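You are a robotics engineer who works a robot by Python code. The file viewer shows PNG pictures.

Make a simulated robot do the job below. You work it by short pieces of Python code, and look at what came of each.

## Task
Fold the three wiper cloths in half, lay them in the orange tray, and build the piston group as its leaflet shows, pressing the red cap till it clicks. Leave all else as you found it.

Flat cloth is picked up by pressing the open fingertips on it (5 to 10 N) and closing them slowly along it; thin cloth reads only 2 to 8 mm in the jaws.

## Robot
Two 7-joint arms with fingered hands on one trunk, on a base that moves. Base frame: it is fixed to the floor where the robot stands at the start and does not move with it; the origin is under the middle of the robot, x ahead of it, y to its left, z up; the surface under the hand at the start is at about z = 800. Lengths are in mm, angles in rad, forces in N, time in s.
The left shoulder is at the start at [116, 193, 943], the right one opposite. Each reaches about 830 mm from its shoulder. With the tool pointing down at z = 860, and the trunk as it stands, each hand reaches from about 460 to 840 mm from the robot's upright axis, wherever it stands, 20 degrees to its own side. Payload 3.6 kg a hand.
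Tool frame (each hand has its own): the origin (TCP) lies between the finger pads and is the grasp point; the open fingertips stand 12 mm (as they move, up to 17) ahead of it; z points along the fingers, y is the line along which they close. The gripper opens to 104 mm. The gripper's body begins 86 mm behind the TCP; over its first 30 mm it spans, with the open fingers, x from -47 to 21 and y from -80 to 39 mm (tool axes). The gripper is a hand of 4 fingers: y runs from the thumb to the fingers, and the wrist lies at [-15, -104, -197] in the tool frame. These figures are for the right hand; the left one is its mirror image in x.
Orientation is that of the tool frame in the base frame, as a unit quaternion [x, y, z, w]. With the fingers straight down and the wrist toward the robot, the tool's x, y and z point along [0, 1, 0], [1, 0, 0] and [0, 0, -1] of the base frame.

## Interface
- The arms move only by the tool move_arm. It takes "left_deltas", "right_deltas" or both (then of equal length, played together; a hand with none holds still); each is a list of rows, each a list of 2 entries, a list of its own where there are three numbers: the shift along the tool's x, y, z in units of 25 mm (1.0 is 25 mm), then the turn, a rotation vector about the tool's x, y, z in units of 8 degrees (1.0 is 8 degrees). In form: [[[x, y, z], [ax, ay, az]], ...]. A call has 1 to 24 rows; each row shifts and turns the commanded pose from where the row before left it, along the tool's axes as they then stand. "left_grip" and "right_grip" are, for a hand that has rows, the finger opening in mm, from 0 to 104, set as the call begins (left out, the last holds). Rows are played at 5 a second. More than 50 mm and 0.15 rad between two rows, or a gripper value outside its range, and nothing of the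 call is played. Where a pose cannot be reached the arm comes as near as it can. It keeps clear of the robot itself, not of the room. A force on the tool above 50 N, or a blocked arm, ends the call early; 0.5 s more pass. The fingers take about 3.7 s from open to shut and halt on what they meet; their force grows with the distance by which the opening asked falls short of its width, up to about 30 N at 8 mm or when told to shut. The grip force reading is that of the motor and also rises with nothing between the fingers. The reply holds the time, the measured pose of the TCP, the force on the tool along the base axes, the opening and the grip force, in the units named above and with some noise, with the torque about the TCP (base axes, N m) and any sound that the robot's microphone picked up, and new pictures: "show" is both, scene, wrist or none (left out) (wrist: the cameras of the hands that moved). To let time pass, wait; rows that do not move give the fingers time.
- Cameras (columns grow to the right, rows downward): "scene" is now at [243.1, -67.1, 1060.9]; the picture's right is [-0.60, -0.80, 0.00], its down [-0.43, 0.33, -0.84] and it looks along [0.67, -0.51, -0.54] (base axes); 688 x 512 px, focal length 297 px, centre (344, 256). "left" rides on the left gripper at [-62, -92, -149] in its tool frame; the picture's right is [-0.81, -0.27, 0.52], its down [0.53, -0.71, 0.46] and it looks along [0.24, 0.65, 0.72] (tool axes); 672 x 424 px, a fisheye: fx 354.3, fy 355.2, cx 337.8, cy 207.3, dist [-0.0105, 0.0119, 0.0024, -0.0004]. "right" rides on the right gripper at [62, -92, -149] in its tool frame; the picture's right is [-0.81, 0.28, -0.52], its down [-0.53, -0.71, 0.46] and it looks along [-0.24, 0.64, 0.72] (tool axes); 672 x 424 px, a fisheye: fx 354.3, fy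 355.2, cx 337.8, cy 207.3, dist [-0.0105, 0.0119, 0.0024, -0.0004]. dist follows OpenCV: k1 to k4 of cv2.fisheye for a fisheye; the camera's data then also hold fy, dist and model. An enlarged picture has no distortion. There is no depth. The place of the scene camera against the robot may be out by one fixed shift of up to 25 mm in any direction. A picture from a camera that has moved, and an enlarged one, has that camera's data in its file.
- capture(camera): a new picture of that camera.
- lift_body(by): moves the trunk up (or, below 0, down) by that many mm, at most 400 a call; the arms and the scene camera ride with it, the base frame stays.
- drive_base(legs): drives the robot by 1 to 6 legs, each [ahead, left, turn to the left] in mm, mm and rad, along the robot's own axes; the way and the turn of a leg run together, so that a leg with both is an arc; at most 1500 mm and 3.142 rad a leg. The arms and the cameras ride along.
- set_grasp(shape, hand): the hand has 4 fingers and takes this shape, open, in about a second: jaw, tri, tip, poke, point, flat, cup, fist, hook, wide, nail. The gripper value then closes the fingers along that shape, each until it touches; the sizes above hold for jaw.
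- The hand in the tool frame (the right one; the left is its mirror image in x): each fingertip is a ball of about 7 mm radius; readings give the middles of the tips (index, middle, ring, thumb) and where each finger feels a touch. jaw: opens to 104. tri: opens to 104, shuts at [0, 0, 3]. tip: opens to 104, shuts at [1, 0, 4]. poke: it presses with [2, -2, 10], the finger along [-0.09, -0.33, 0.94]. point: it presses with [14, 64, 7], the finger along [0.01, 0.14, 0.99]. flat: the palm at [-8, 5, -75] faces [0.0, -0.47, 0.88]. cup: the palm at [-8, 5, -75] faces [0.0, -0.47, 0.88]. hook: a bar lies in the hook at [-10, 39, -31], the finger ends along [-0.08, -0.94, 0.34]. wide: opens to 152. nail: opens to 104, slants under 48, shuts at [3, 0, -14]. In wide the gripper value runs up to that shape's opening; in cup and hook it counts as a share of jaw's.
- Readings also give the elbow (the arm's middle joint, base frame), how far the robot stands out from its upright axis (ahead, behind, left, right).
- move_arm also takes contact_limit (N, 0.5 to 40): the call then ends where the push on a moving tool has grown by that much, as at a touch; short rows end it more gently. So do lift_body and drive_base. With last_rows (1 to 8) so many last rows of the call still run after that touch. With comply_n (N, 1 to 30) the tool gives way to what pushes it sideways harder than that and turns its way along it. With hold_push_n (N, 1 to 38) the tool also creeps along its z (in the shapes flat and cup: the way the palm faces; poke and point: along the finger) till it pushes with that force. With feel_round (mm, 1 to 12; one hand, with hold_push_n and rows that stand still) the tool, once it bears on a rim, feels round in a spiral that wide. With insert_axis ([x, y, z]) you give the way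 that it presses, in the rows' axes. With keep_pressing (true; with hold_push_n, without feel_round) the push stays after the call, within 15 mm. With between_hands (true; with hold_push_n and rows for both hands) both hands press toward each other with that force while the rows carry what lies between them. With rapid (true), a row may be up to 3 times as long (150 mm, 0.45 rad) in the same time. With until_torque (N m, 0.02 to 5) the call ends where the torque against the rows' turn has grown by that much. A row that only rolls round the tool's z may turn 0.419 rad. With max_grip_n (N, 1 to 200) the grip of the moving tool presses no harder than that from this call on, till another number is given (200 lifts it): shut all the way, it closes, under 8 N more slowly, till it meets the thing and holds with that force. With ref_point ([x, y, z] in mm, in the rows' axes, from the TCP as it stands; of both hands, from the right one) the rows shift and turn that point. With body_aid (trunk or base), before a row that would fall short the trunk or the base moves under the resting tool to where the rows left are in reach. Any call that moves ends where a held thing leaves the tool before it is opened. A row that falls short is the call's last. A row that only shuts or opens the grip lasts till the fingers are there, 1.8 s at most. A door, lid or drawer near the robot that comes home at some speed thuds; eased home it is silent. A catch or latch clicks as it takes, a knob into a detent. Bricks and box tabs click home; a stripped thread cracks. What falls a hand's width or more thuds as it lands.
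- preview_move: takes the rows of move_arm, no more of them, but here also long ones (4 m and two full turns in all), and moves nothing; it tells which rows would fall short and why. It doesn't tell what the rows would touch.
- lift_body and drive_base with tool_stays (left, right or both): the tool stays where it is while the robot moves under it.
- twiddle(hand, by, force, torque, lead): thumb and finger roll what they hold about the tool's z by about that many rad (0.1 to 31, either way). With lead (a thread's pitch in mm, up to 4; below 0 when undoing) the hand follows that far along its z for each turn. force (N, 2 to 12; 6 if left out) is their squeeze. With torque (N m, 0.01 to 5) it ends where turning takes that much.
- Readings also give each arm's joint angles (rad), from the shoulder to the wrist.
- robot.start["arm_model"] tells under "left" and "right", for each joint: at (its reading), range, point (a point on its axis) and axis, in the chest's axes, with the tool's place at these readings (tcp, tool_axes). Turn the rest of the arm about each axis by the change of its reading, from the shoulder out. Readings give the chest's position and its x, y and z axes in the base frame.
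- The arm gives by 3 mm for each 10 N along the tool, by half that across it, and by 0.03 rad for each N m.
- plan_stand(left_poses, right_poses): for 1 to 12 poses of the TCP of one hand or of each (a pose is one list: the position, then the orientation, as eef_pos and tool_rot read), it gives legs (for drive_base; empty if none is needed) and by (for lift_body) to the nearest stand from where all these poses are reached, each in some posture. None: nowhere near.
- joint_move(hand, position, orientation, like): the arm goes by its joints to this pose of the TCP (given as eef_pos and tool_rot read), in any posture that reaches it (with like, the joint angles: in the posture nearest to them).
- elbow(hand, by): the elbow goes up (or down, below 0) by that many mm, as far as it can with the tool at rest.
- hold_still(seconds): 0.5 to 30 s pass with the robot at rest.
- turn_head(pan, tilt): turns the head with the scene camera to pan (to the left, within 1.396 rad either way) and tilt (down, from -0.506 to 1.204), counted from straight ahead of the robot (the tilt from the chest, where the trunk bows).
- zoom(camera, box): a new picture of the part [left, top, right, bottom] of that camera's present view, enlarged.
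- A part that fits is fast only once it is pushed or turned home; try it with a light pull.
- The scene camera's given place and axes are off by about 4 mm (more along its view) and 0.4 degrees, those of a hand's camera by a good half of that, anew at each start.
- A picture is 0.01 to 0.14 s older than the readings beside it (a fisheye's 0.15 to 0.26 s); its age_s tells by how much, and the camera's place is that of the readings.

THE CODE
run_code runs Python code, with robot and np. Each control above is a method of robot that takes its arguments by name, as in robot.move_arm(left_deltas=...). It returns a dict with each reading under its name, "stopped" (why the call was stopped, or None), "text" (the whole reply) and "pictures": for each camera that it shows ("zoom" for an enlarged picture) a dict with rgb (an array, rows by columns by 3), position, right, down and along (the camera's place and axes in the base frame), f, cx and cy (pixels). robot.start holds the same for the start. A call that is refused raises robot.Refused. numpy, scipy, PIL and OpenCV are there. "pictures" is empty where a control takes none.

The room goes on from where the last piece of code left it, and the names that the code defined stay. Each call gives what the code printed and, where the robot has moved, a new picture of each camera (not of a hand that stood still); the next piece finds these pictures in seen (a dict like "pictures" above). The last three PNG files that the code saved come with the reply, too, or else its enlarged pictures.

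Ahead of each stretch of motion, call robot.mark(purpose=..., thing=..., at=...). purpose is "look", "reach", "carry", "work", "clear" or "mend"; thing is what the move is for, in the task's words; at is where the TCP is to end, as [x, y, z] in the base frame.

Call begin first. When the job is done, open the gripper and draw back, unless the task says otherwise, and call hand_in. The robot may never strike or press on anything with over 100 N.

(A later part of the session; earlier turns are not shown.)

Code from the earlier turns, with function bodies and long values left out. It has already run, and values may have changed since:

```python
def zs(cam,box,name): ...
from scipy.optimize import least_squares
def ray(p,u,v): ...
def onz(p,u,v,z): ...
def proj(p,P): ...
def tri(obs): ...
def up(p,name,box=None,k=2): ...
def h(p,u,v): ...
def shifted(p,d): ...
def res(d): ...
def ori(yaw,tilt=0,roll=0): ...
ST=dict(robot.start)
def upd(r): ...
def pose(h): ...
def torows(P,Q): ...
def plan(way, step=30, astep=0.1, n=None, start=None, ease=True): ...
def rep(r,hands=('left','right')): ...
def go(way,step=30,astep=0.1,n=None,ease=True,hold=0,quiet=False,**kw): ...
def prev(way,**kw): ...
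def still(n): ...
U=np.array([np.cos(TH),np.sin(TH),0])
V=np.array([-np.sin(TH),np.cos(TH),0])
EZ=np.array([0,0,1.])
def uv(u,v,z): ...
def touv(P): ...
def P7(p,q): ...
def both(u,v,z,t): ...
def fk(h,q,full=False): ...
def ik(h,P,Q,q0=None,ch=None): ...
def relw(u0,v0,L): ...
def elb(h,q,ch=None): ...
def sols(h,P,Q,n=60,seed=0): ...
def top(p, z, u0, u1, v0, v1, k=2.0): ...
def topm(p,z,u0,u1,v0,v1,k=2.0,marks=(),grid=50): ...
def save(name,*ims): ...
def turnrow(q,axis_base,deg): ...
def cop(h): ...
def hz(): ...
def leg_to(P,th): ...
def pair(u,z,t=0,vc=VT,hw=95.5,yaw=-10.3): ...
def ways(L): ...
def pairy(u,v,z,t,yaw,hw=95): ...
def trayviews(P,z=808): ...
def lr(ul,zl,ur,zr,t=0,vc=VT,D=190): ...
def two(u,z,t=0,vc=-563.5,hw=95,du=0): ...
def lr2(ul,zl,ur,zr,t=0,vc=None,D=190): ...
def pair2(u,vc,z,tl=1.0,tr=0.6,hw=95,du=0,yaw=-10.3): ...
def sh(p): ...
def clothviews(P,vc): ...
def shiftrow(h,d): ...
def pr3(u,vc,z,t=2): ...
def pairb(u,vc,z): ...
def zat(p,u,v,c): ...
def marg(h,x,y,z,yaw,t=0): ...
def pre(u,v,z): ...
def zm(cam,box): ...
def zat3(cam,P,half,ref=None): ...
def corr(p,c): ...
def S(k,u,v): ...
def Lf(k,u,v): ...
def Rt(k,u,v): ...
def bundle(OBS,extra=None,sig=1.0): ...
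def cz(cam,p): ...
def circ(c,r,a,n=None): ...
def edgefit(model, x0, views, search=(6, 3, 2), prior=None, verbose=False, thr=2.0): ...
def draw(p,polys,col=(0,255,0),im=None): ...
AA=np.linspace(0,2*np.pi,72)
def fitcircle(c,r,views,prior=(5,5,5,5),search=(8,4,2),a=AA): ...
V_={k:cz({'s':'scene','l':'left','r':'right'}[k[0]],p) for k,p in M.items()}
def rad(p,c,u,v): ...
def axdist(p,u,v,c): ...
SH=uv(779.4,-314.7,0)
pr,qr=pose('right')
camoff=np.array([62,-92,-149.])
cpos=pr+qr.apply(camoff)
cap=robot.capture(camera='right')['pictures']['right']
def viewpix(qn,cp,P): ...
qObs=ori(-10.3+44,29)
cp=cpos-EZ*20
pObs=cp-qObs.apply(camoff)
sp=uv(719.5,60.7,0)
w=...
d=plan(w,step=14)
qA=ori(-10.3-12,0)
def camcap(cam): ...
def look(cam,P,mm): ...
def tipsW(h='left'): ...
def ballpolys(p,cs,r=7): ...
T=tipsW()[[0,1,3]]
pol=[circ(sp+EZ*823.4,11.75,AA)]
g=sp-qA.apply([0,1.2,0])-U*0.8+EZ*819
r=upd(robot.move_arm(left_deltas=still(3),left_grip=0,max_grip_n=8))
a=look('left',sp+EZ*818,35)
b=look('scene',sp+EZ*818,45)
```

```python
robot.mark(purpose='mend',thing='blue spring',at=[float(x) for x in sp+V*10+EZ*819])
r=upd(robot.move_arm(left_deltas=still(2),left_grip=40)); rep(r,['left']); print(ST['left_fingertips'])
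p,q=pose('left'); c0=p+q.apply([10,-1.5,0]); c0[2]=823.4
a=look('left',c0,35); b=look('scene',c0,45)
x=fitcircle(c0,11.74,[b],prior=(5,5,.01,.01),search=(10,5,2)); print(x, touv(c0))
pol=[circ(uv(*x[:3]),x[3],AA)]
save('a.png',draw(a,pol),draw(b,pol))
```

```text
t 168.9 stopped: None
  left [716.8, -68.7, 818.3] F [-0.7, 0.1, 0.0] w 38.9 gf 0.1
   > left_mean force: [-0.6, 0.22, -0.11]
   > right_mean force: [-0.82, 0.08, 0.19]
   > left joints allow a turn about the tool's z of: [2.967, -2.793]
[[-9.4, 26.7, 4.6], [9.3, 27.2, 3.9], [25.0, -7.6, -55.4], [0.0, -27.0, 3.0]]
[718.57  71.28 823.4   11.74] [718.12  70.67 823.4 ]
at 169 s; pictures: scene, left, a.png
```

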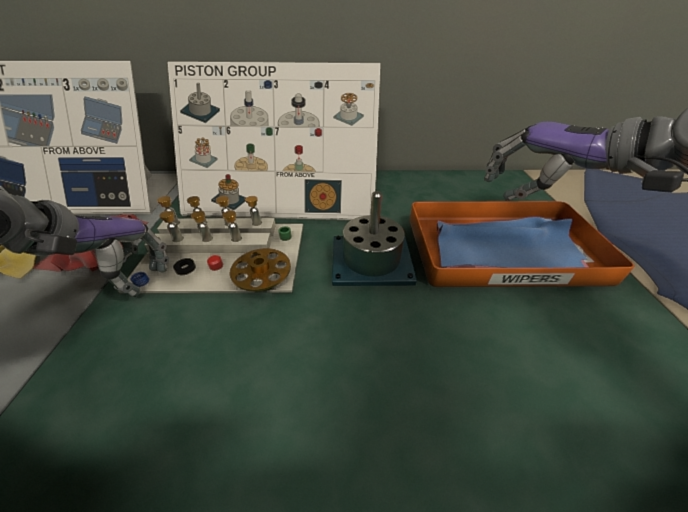

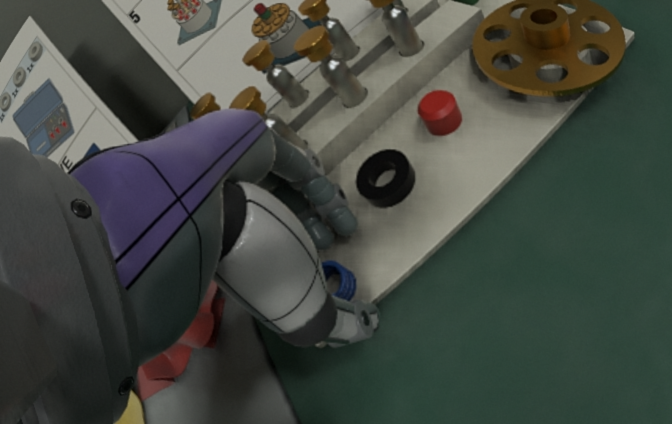

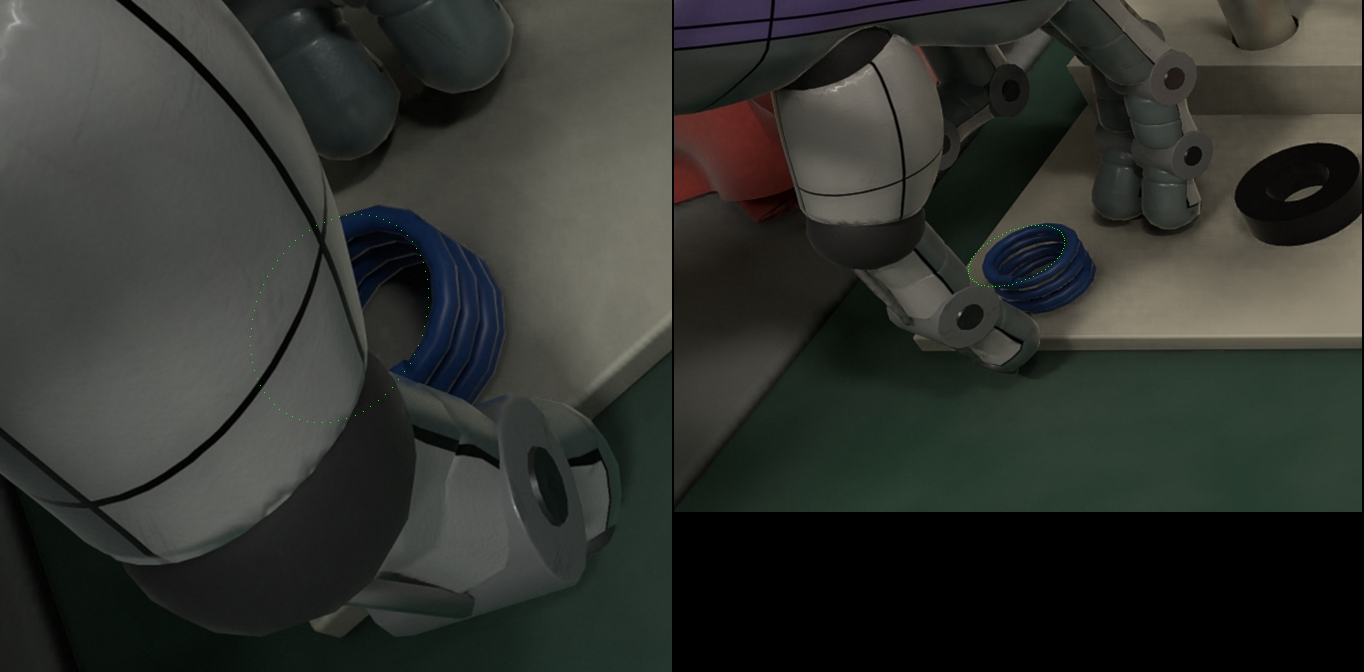

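```python
x=fitcircle(uv(718.2,67.7,823.4),11.74,[b],prior=(5,5,.01,.01),search=(4,2)); print(x)
pol=[circ(uv(*x[:3]),x[3],AA)]; save('b.png',draw(a,pol),draw(b,pol))
sp2=uv(x[0],x[1],0)
g=sp2-qA.apply([0,1.2,0])-U*0.8+EZ*819
r=go({'left':[(g,qA)]},n=2,left_grip=24,quiet=True)
r=upd(robot.move_arm(left_deltas=still(3),left_grip=15,max_grip_n=8)); rep(r,['left']); print(ST['left_fingertips'])
a=look('left',sp2+EZ*818,35); b=look('scene',sp2+EZ*818,45); save('a.png',a['rgb'],b['rgb'])
```

```text
[719.37  68.04 823.4   11.74]
t 171.1 stopped: None
  left [717.8, -61.4, 819.2] F [-0.5, -0.6, -0.3] w 18.6 gf 8.3
   > left_mean force: [-0.51, -0.42, -0.13]
   > left_touch: [[-4.2, 9.5, 3.0], [7.7, 11.8, 3.8], -, [-0.2, -10.3, 3.0]]
   > right_mean force: [-0.78, 0.09, 0.18]
   > left joints allow a turn about the tool's z of: [2.967, -2.793]
[[-7.8, 13.8, 2.1], [8.6, 17.2, 4.6], [24.8, -5.7, -61.9], [-0.4, -15.2, 3.2]]
at 171 s; pictures: scene, left, b.png, a.png
```

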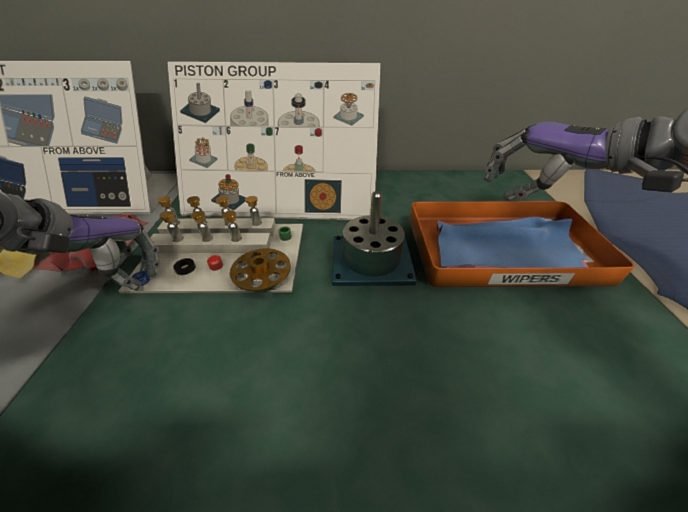

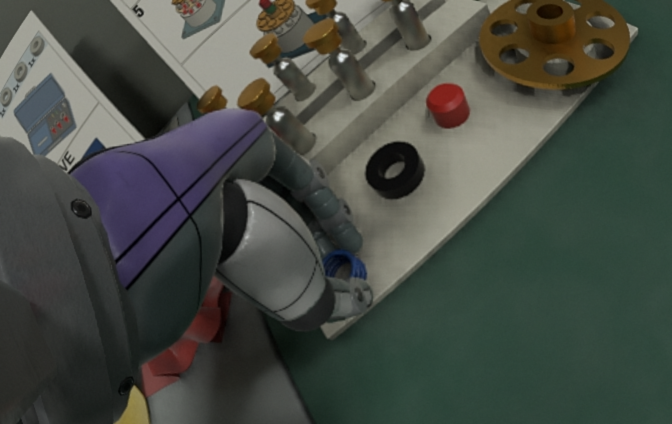

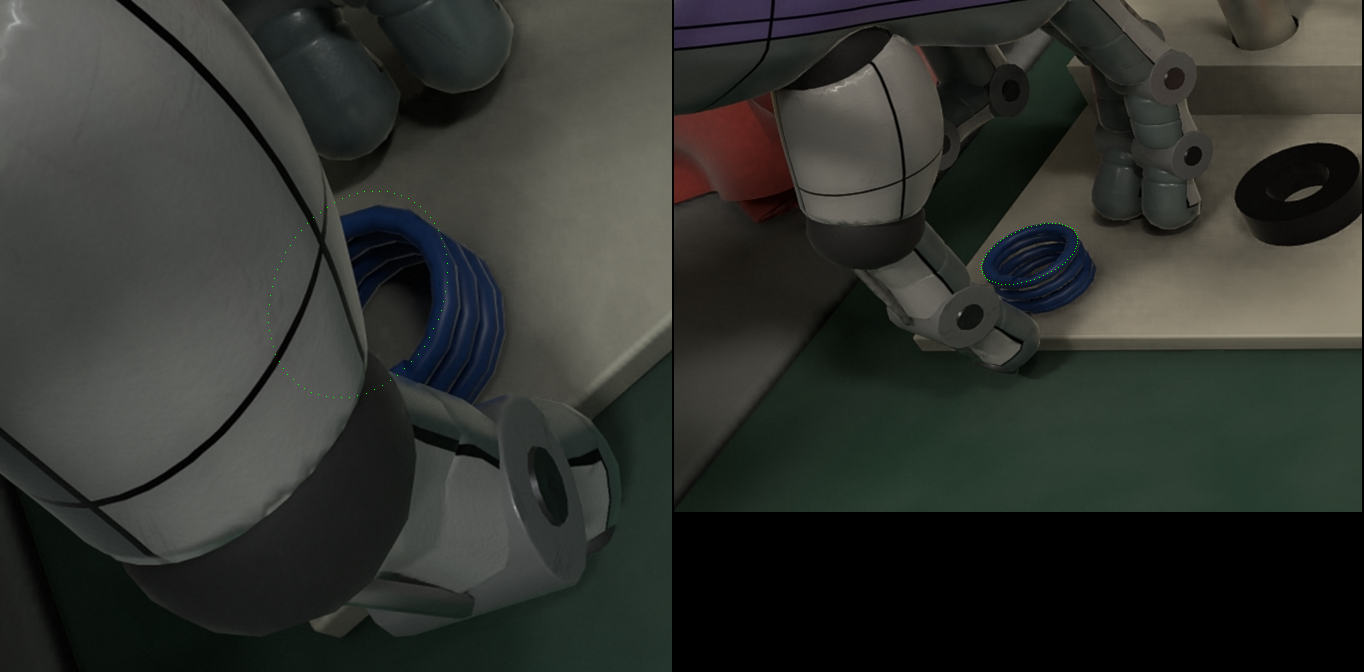

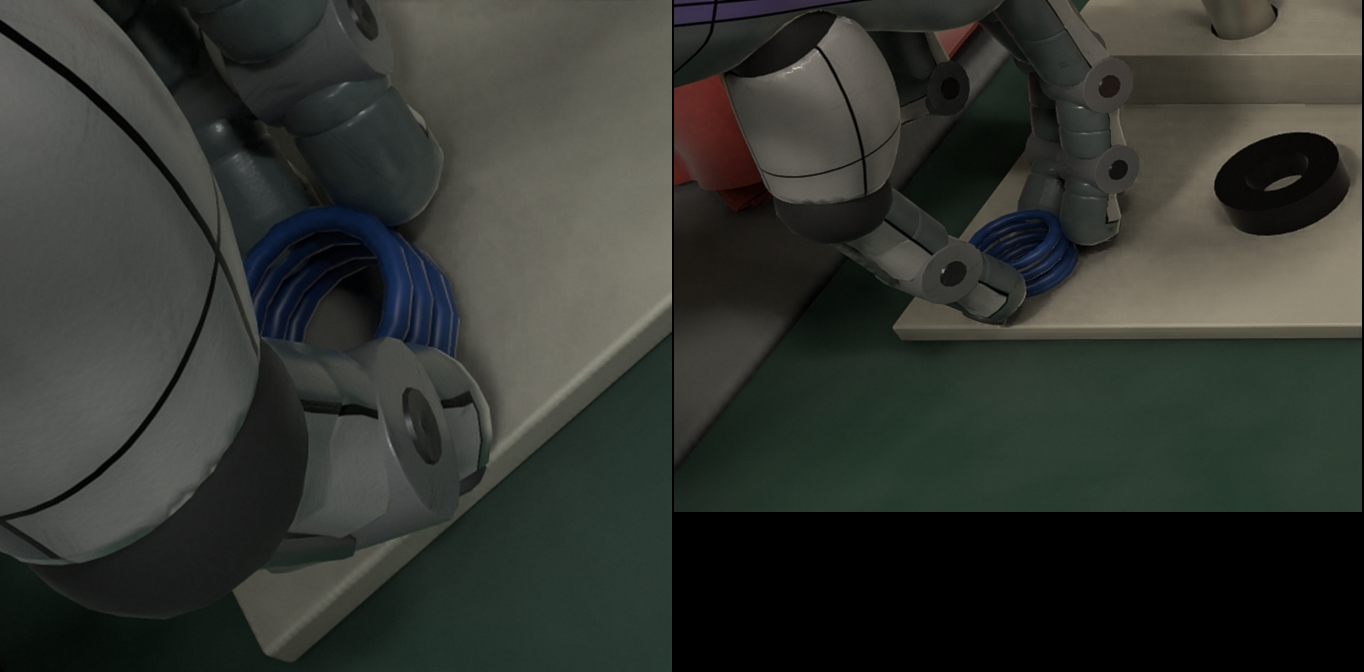

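```python
def touchcircle(R=None):
    t=ST['left_touch']; print(t)
    P=np.array([p for p in t if p is not None and not isinstance(p,str)],float)
    if R is None: f=least_squares(lambda c:np.hypot(P[:,0]-c[0],P[:,1]-c[1])-c[2],[0,0,12])
    else: f=least_squares(lambda c:np.hypot(P[:,0]-c[0],P[:,1]-c[1])-R,[0,0])
    return f.x
print(repr(ST['left_touch']))
inh=np.array([3.65,0.8,0])
qB=ori(-10.3-40,0)
OFF=U*0.8+V*-2.0+EZ*3
def tcp_for(Pcam,q,inh): 
    t=Pcam-OFF-q.apply(inh); return t
hov=tcp_for(SH,qB,inh); hov[2]=958
robot.mark(purpose='carry',thing='blue spring',at=[float(x) for x in hov*[1,1,0]+EZ*895])
p,q=pose('left')
w={'left':[(p+EZ*45,q),(uv(730,-30,940),ori(-10.3-20,0)),(uv(760,-220,978),ori(-10.3-34,0)),(hov+EZ*12+V*6,qB),(hov,qB)]}
r=go(w,step=30,hold=1); print(ST['left_touch'])
def three(P,mm=(30,38,30)):
    return {'left':look('left',P,mm[0]),'scene':look('scene',P,mm[1]),'right':look('right',P,mm[2])}
W=three(SH+EZ*945)
pol=[circ(SH+EZ*942,5.9,AA),circ(SH+EZ*940,7.8,AA),circ(SH+EZ*947.2,11.75,AA),circ(SH+EZ*962.2,11.75,AA)]
save('a.png',draw(W['scene'],pol),draw(W['right'],pol)); save('b.png',draw(W['left'],pol))
```

```text
[[-4.2, 9.5, 3.0], [7.7, 11.8, 3.8], None, [-0.2, -10.3, 3.0]]
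t 175.3 stopped: None
  left [704.7, -448.6, 957.8] F [-0.4, -0.1, 0.0] w 19.7 gf 7.8
   > left_touch: [[-4.5, 9.5, 3.3], [7.6, 12.0, 4.4], -, [1.6, -9.9, 2.0]]
   > left joints allow a turn about the tool's z of: [1.222, -1.92]
[[-4.5, 9.5, 3.3], [7.6, 12.0, 4.4], None, [1.6, -9.9, 2.0]]
at 175 s; pictures: scene, left, a.png, b.png
```

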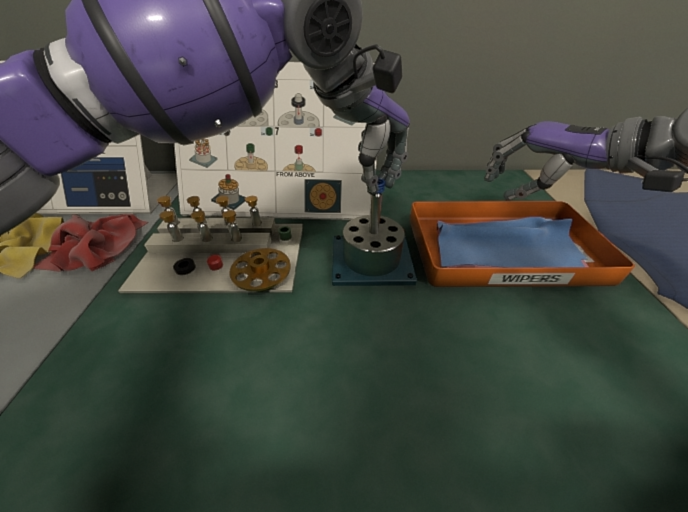

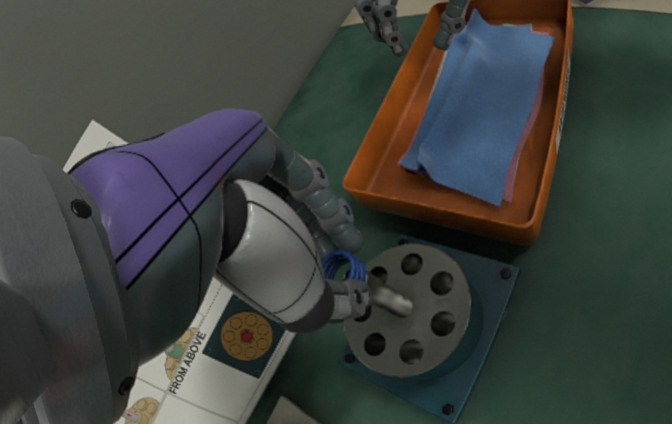

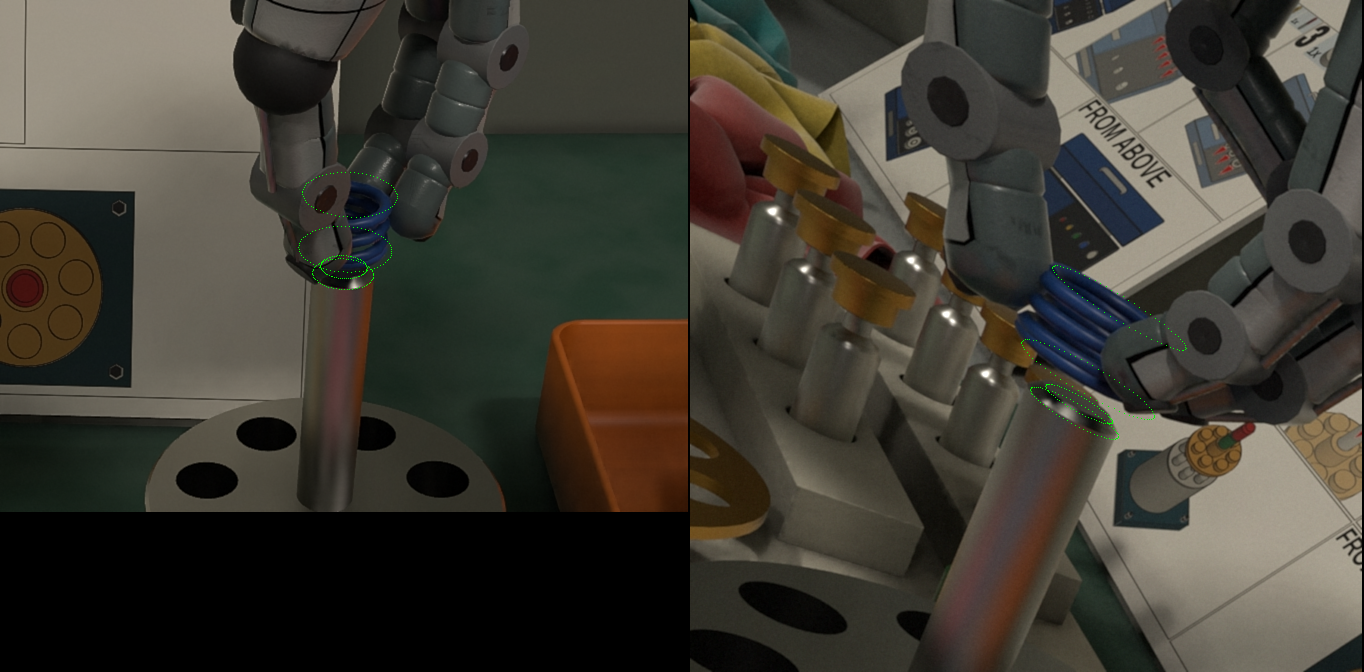

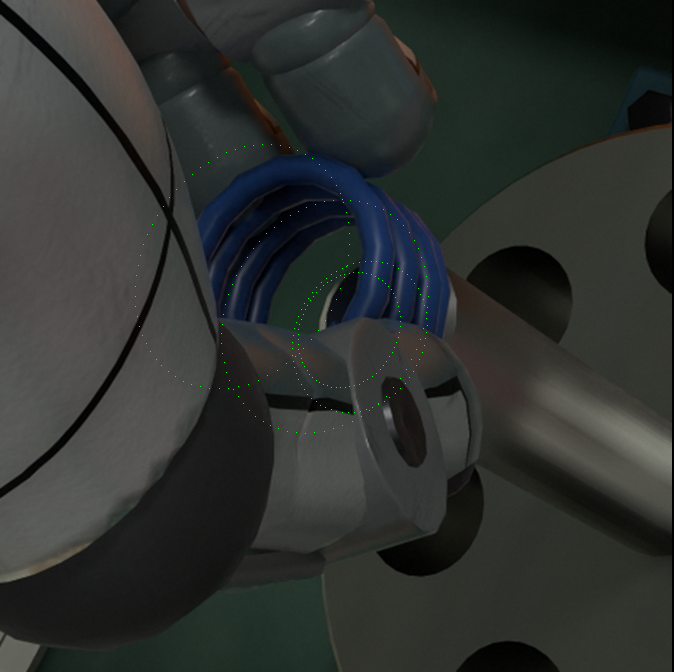

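```python
def edge_off(p,pts,c): return np.array([axdist(p,u,v,c) for u,v in pts]).round(2)
print('right shaft',edge_off(W['right'],[(1027-690,400),(1115-690,445),(965-690,545),(1055-690,580)],SH),'spring',edge_off(W['right'],[(1017-690,322),(1029-690,298),(1043-690,276)],SH))
print('scene shaft',edge_off(W['scene'],[(310,300),(372.5,300)],SH),'spring',edge_off(W['scene'],[(391,245),(394,205)],SH))
p,q=pose('left'); print(touv(p), touv(p+q.apply(inh)))
r=go({'left':[(hov*[1,1,0]+EZ*936,qB)]},n=5,contact_limit=4); print(ST['left_touch'])
if not r['stopped']:
    r=go({'left':[(hov*[1,1,0]+EZ*884,qB)]},n=10,contact_limit=4); print(ST['left_touch'])
W=three(SH+EZ*895,(40,55,45)); save('a.png',W['scene']['rgb'],W['right']['rgb'])
```

```text
right shaft [ 7.6  -7.9   7.68 -8.14] spring [13.41 13.13 12.48]
scene shaft [ 7.89 -8.18] spring [-11.47 -11.2 ]
[ 773.55 -315.37  957.8 ] [ 776.52 -313.09  957.82]
t 176.7 stopped: None
  left [706.3, -448.8, 936.3] F [-1.5, -2.3, -0.1] w 17.7 gf 7.6
   > left_touch: [[-5.6, 8.4, 2.7], [7.3, 12.7, 4.1], -, [0.5, -9.7, 3.1]]
   > left joints allow a turn about the tool's z of: [1.222, -1.92]
[[-5.6, 8.4, 2.7], [7.3, 12.7, 4.1], None, [0.5, -9.7, 3.1]]
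t 179.6 stopped: None
  left [706.5, -448.8, 883.2] F [-1.2, -2.4, 0.1] w 16.8 gf 6.0
   > left_touch: [[-4.1, 9.3, 2.7], [8.0, 11.6, 3.8], -, [-0.1, -9.3, 3.3]]
   > left joints allow a turn about the tool's z of: [1.222, -1.92]
[[-4.1, 9.3, 2.7], [8.0, 11.6, 3.8], None, [-0.1, -9.3, 3.3]]
at 180 s; pictures: scene, left, a.png
```

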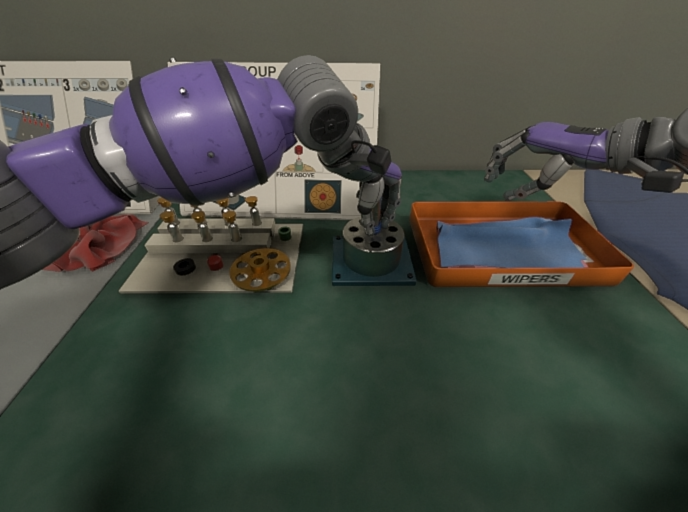

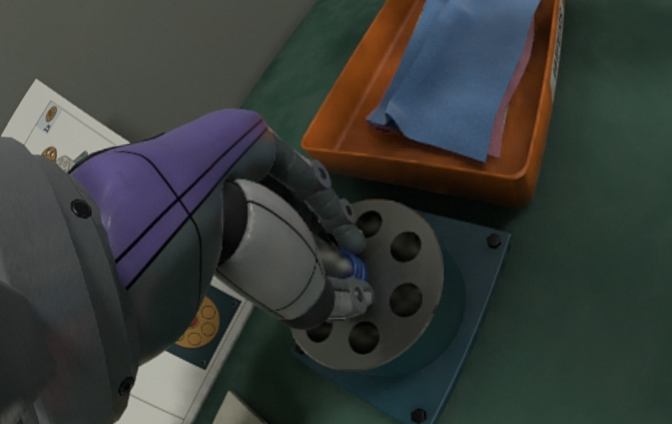

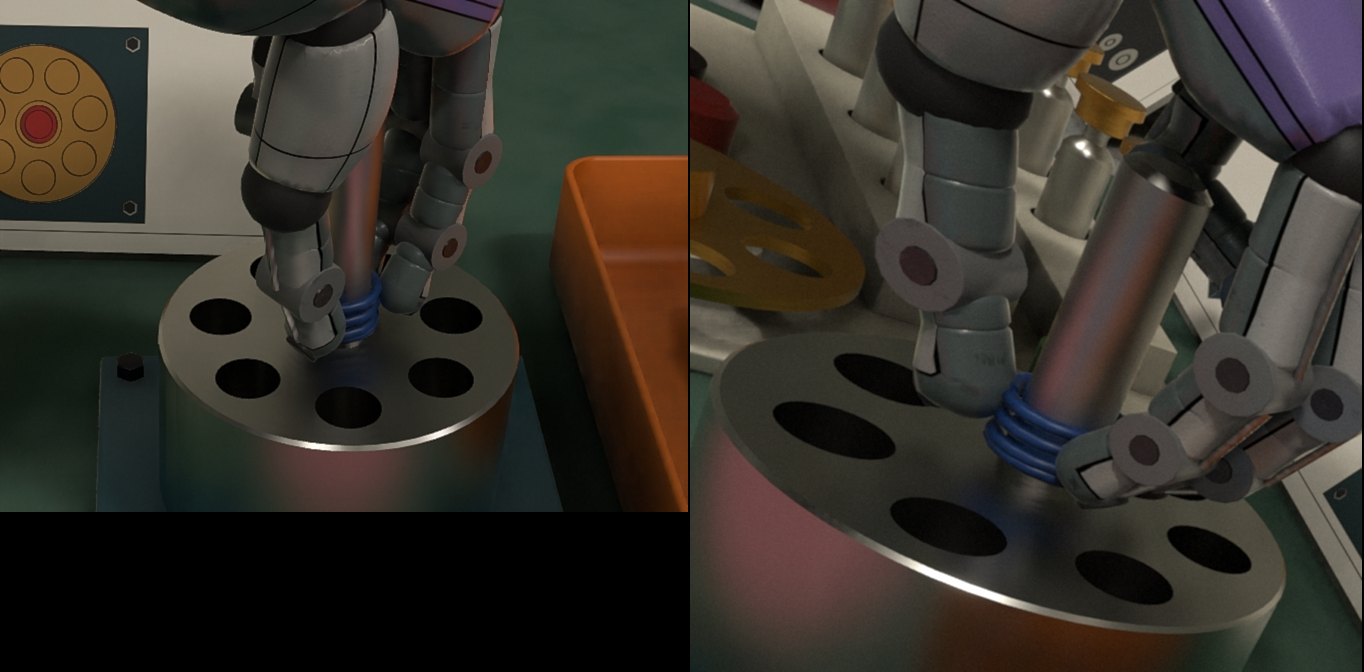

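```python
HA=np.radians(180+np.arange(7)*360/7)
def barrel_model(c,z,rot=0,rb=8.8,ro=49.0):
    out=[circ(uv(c[0]+34*np.cos(a+rot),c[1]+34*np.sin(a+rot),z),rb,AA[::2]) for a in HA]
    return out
# static cameras: refit the barrel
sb=look('scene',SH+EZ*870,70); rb_=look('right',SH+EZ*870,60); lb=look('left',SH+EZ*870,62)
xb=edgefit(lambda x,i:barrel_model(x[:2],x[2],np.radians(x[3])),[779.4,-314.7,869.7,0],[V_['s_bar'],V_['r_bar']],(4,2),None,True); print('barrel',xb)
BAR=xb.copy(); SH=uv(BAR[0],BAR[1],0)
def register(p,model,x0=(0,0,0),search=(8,4,2),prior=(4,4,4)):
    x=edgefit(lambda x,i:[m-uv(*x) for m in model],x0,[p],search,prior,True)
    return shifted(p,uv(*x)),x
bm=barrel_model(BAR[:2],BAR[2],np.radians(BAR[3]))
lb2,dx=register(lb,bm,(0,-1,2),search=(20,10,4,2)); print('left cam shift',dx)
for nm,p_ in (('scene',sb),('right',rb_)): print(nm,register(p_,bm,prior=(1,1,1))[1])
save('a.png',draw(lb2,bm),draw(rb_,bm))
p,q=pose('left'); ih=touchcircle(); print(ih,touv(p+q.apply([ih[0],ih[1],0])))
print('cam in tool (told)',q.inv().apply(lb['position']-p))
```

```text
rms 0.27 n 487
barrel [ 779.23 -314.48  869.8     0.68]
  rms 0.69 n 176
left cam shift [1.46 2.34 2.51]
  rms 0.26 n 210
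scene [-1.75  0.25  1.53]
  rms 0.29 n 213
right [-0.14  0.22  0.24]
[[-4.1, 9.3, 2.7], [8.0, 11.6, 3.8], None, [-0.1, -9.3, 3.3]]
[ 3.7   1.25 11.21] [ 778.7  -313.22  883.18]
cam in tool (told) [ -61.    -90.92 -147.9 ]
at 180 s; pictures: a.png
```

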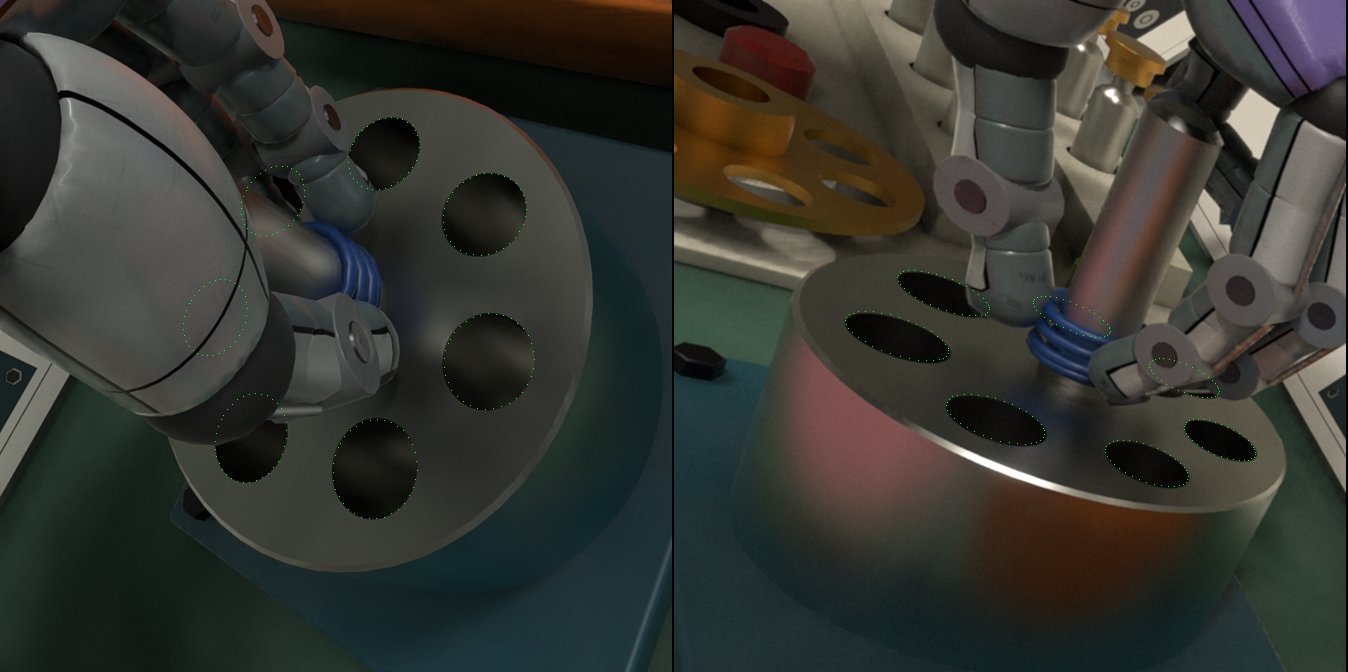

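```python
OFF=uv(0.7,-0.7,3.0); SHt=SH-OFF*[1,1,0]
MNT=np.array([2.8,-1.4,0.5])
def lookL(P,mm):   # P and result in the arm's own frame
    d=pose('left')[1].apply(MNT)
    return shifted(look('left',P-d,mm),d)
def partT(u,v): return uv(u-1.4,v+2.8,0)
robot.mark(purpose='clear',thing='blue spring',at=[float(x) for x in hov*[1,1,0]+EZ*965])
r=upd(robot.move_arm(left_deltas=still(1),left_grip=30))
p,q=pose('left')
r=go({'left':[(p*[1,1,0]+EZ*962,q)]},step=25,left_grip=42,quiet=True)
bk=partT(752.2,9.1)
robot.mark(purpose='reach',thing='black ring',at=[float(x) for x in bk+EZ*817])
g=bk-qA.apply([0,1.0,0])
w={'left':[(uv(765,-270,968),ori(-10.3-35,0)),(uv(745,-70,925),ori(-10.3-18,0)),(g+EZ*868-V*6,qA),(g+EZ*836,qA)]}
r=go(w,step=30,hold=1)
a=lookL(bk+EZ*817,38)
x=fitcircle(bk+EZ*816.8,16.7,[a],prior=(5,5,.01,.01),search=(14,6,2)); print(x,touv(bk))
b=look('scene',SH+EZ*880,60)
save('a.png',draw(a,[circ(uv(*x[:3]),x[3],AA)]),b['rgb'])
```

```text
t 186.1 stopped: None
  left [740.5, -122.2, 836.0] F [-0.5, 0.0, 0.1] w 40.0 gf 0.1
   > left joints allow a turn about the tool's z of: [2.269, -2.967]
[751.84  12.53 816.8   16.86] [750.8  11.9   0. ]
at 186 s; pictures: scene, left, a.png
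```

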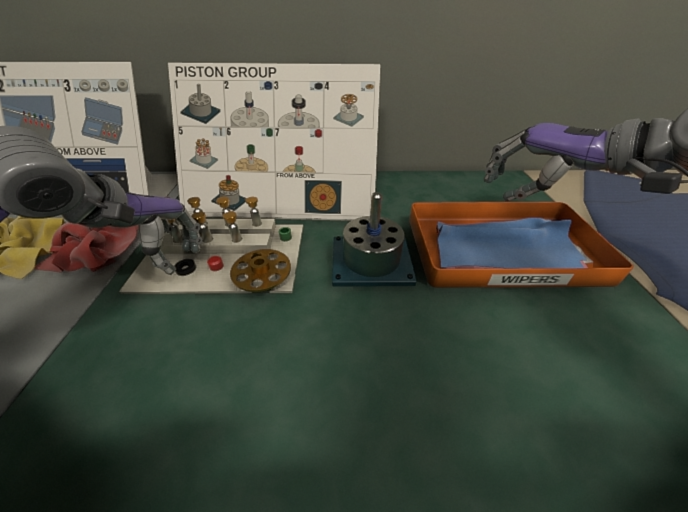

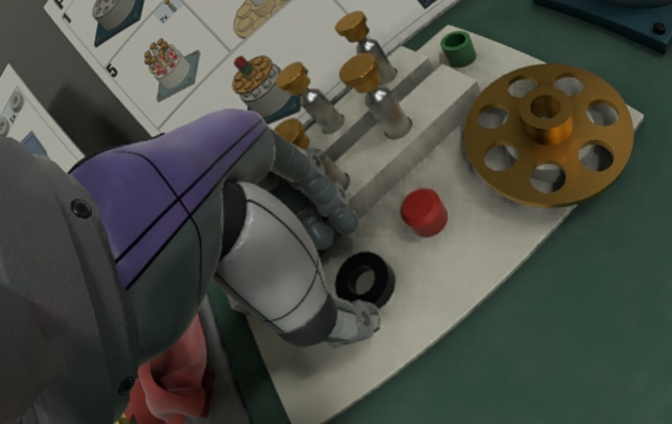

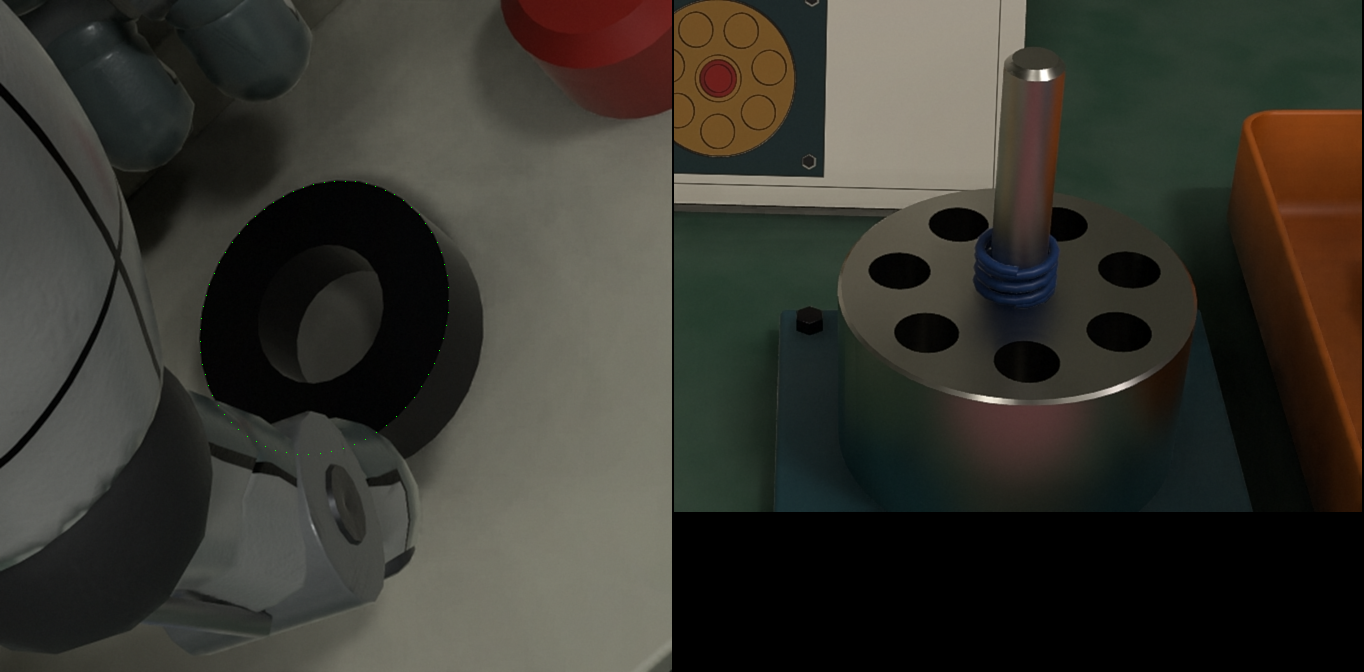

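```python
g=uv(751.2,12.1,0)-qA.apply([0,1.0,0])
r=go({'left':[(g+EZ*817.3,qA)]},n=4,contact_limit=4)
r=upd(robot.move_arm(left_deltas=still(2),left_grip=27,max_grip_n=8)); rep(r,['left']); print(ST['left_fingertips'])
ih=touchcircle(16.5); print(ih)
```

```text
t 187.5 stopped: stopped in row 4 (left hand): the force on the tool changed by as much as was asked; the commanded pose now lies on the row's line, as far along as the tool got
  left [740.4, -122.6, 827.6] F [-1.4, 0.8, 1.2] w 40.6 gf 0.2
   > left_touch: [-, [10.5, 41.1, 1.7], -, -]
   > left joints allow a turn about the tool's z of: [2.269, -2.793]
   > stopped in row 4 (left hand): the force on the tool changed by as much as was asked; the commanded pose now lies on the row's line, as far along as the tool got
t 188.9 stopped: None
  left [740.6, -122.9, 827.0] F [-0.4, -0.1, 0.0] w 26.4 gf 0.1
   > left_mean force: [-0.6, 0.08, 0.29]
   > right_mean force: [-0.65, 0.38, 0.39]
   > left joints allow a turn about the tool's z of: [2.269, -2.793]
[[-8.4, 20.0, 4.6], [10.0, 19.6, 3.8], [26.1, -6.4, -55.6], [-0.1, -21.6, 2.9]]
[None, [10.5, 41.1, 1.7], None, None]
[ 6.42 25.11]
at 189 s; pictures: scene, left
```

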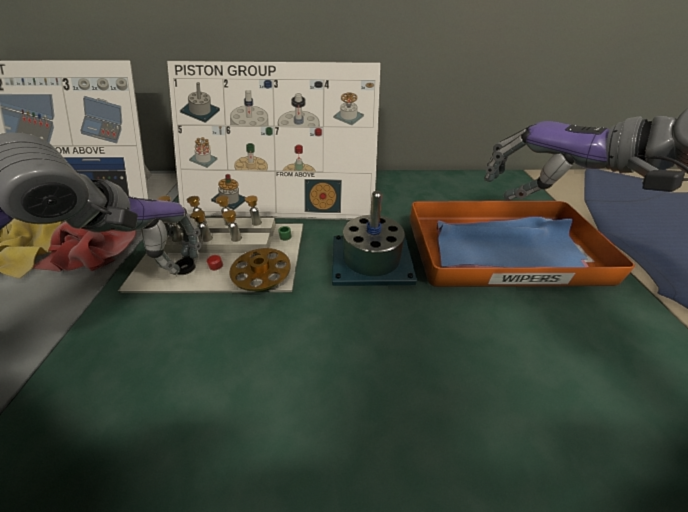

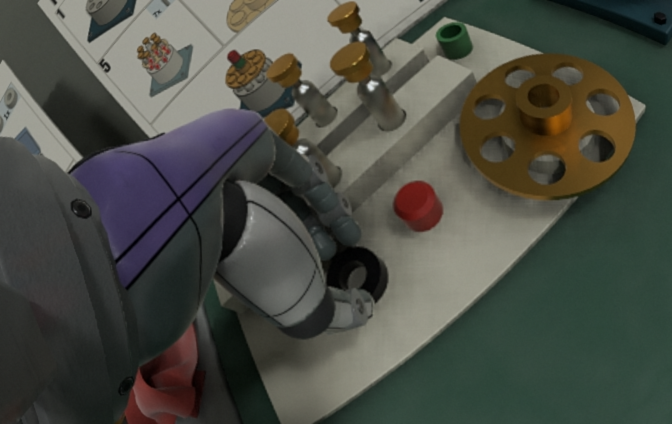

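```python
robot.mark(purpose='mend',thing='black ring',at=[float(x) for x in bk+EZ*817])
q0=ori(-10.3,0)
a=lookL(bk+EZ*817,38)
x=fitcircle(bk+EZ*817.5,16.7,[a],prior=(5,5,.01,.01),search=(14,6,2)); print(x)
g=uv(x[0],x[1],0)-U*2.3
r=go({'left':[(g+EZ*828,q0)]},n=3,left_grip=36,hold=1); print(ST['left_fingertips'])
r=go({'left':[(g+EZ*817.3,q0)]},n=3,contact_limit=3)
if not r['stopped']:
    r=upd(robot.move_arm(left_deltas=still(2),left_grip=27,max_grip_n=8)); rep(r,['left']); print(ST['left_fingertips'])
    ih=touchcircle(16.5); print(ih)
a=lookL(bk+EZ*817,38); b=look('scene',bk+EZ*817,45); save('a.png',a['rgb'],b['rgb'])
```

```text
[751.48  12.2  817.5   16.8 ]
t 189.9 stopped: None
  left [739.9, -121.6, 828.7] F [-0.8, -0.4, -0.1] w 35.4 gf 0.0
   > left joints allow a turn about the tool's z of: [2.618, -2.618]
[[-8.1, 24.8, 3.9], [8.7, 25.1, 4.5], [26.1, -6.4, -55.6], [0.2, -25.8, 3.1]]
t 191.0 stopped: stopped in row 3 (left hand): the force on the tool changed by as much as was asked; the commanded pose now lies on the row's line, as far along as the tool got
  left [738.8, -122.3, 825.7] F [-1.1, 0.0, 0.8] w 35.7 gf 0.1
   > left_touch: [-, [9.0, 42.8, 0.4], -, -]
   > left joints allow a turn about the tool's z of: [2.443, -2.618]
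   > stopped in row 3 (left hand): the force on the tool changed by as much as was asked; the commanded pose now lies on the row's line, as far along as the tool got
at 191 s; pictures: scene, left, a.png
```

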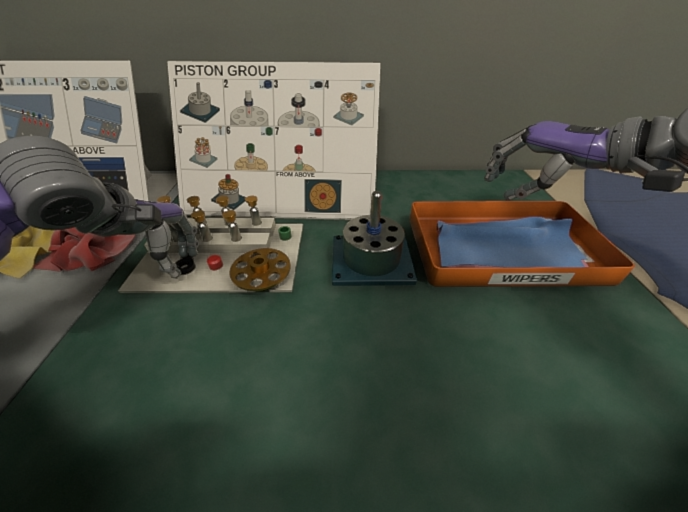

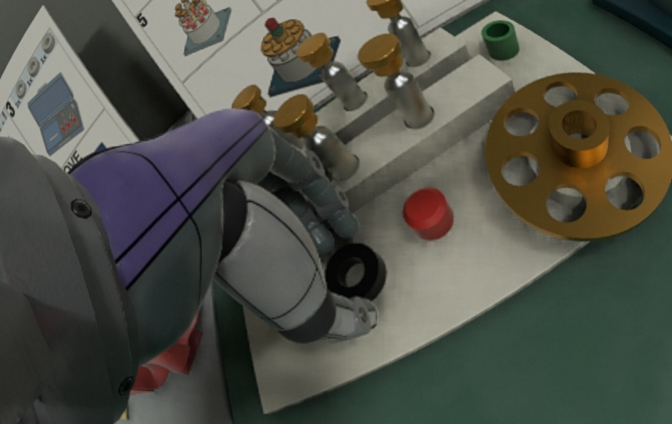

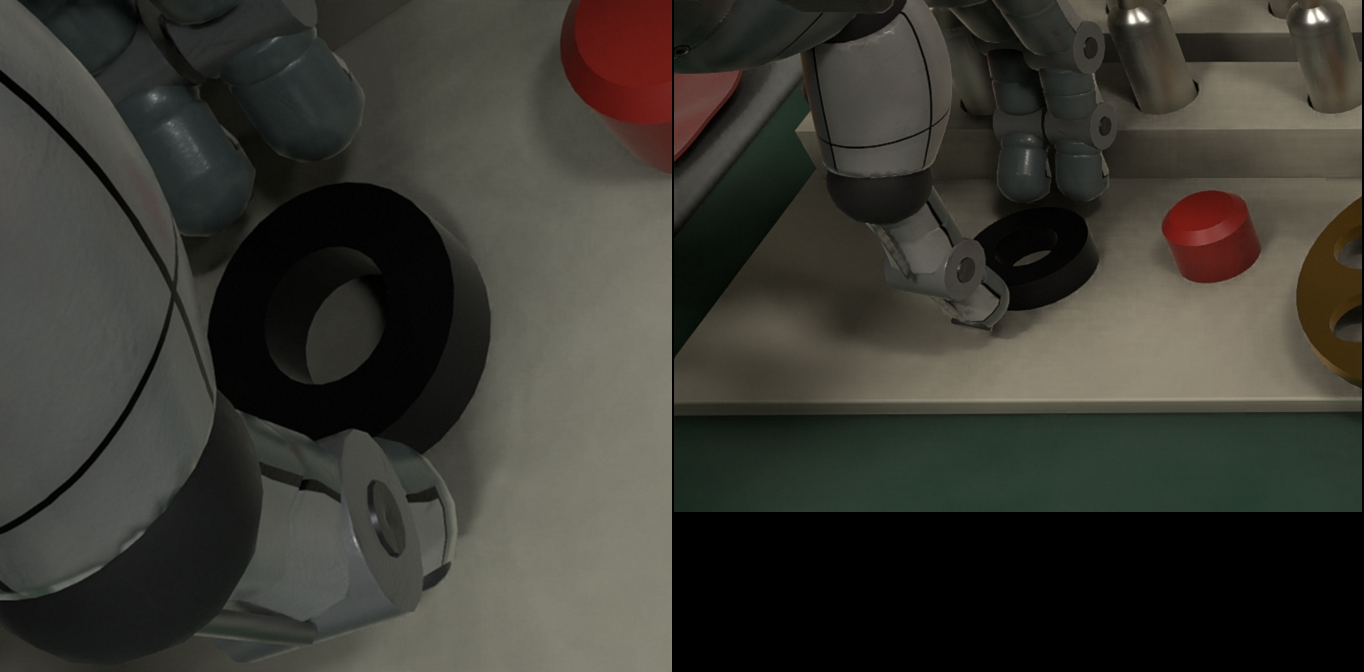

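```python
import inspect
print({k:(v if not isinstance(v,dict) else '...') for k,v in ST.items() if k!='text'})
a=robot.capture(camera='scene'); b=robot.capture(camera='left')
from PIL import Image
Image.fromarray(a['pictures']['scene']['rgb']).save('a_scene.png')
Image.fromarray(b['pictures']['left']['rgb']).save('a_left.png')
```

```text
{'stopped': "stopped in row 3 (left hand): the force on the tool changed by as much as was asked; the commanded pose now lies on the row's line, as far along as the tool got", 'time_s': 191.0, 'left_eef_pos': [738.8, -122.3, 825.7], 'left_tool_rot': [0.768, 0.641, 0.001, 0.0], 'left_ft_force': [-1.1, 0.0, 0.8], 'left_torque': [0.01, -0.15, 0.03], 'left_gripper_width': 35.7, 'left_grip_force': 0.1, 'left_shape': 'tri', 'left_fingertips': [[-8.1, 24.8, 3.9], [8.7, 25.1, 4.5], [26.1, -6.4, -55.6], [0.2, -25.8, 3.1]], 'left_joint angles': [1.943, 1.127, -1.384, 1.902, 0.981, -1.129, 0.88], 'left_elbow': [447.0, 128.0, 1024.0], 'right_eef_pos': [718.4, -663.0, 929.1], 'right_tool_rot': [0.457, 0.854, 0.219, 0.119], 'right_ft_force': [-0.9, 0.5, 0.4], 'right_torque': [-0.08, -0.04, -0.12], 'right_gripper_width': 27.3, 'right_grip_force': 0.0, 'right_shape': 'jaw', 'right_fingertips': [[5.1, 20.5, 3.6], [-10.8, 19.6, 3.5], [-28.6, 19.9, 0.2], [0.2, -20.7, 3.5]], 'right_joint angles': [1.834, 1.091, -1.082, 1.421, 2.073, -0.747, -0.761], 'right_elbow': [284.0, -777.0, 1013.0], 'trunk travel left (down, up)': [-286.0, 251.0], 'robot x, y, heading': [121.9, -277.8, -0.186], 'stands out': [710.0, 290.0, 530.0, 540.0], 'chest position': [192.5, -294.3, 1068.4], 'chest axes': [[0.8057, -0.1501, -0.573], [0.1832, 0.9831, 0.0], [0.5633, -0.105, 0.8196]], 'head pan, tilt': [-0.002, 0.719], 'pictures': '...', 'arm_model': '...', "left joints allow a turn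 about the tool's z of": [2.443, -2.618], "right joints allow a turn about the tool's z of": [0.349, -1.222], 'left_mean force': [-0.6, 0.08, 0.29], 'right_mean force': [-0.65, 0.38, 0.39], 'stopped in row 1 (left hand)': 'the held thing left the tool; the commanded pose is now the measured one', 'stopped in row 4 (left hand)': "the force on the tool changed by as much as was asked; the commanded pose now lies on the row's line, as far along as the tool got", 'left_touch': [None, [9.0, 42.8, 0.4], None, None], 'stopped in row 3 (left hand)': "the force on the tool changed by as much as was asked; the commanded pose now lies on the row's line, as far along as the tool got"}
at 191 s; pictures: a_scene.png, a_left.png
```

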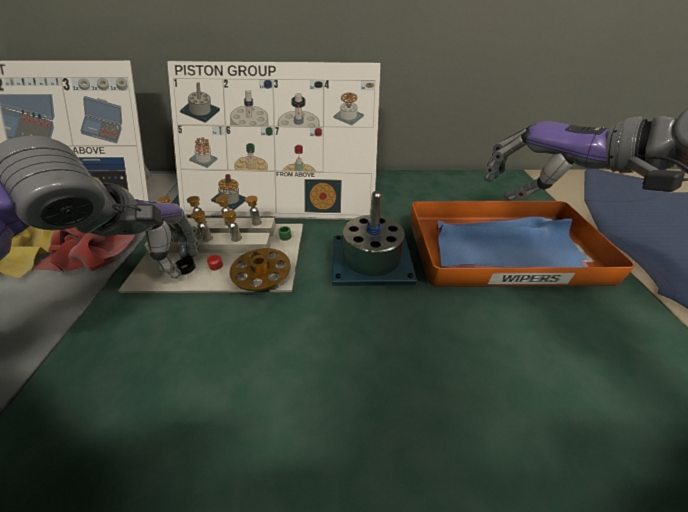

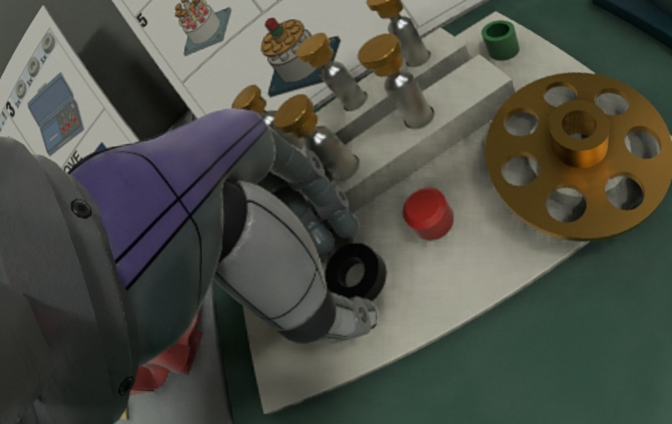

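```python
Pr=uv(755,12,820)
s=look('scene',Pr,70); l=look('left',Pr,60); r=look('right',Pr,70)
save('a1.png',s['rgb']); save('a2.png',l['rgb']); save('a3.png',r['rgb'])
print(touv(pose('left')[0]), [np.round(touv(t),1) for t in tipsW()])
```

```text
[748.76  11.77 825.7 ] [array([773.6,   3.7, 821.8]), array([773.9,  20.5, 821.2]), array([742.3,  37.8, 881.3]), array([723. ,  12. , 822.6])]
at 191 s; pictures: a1.png, a2.png, a3.png
```

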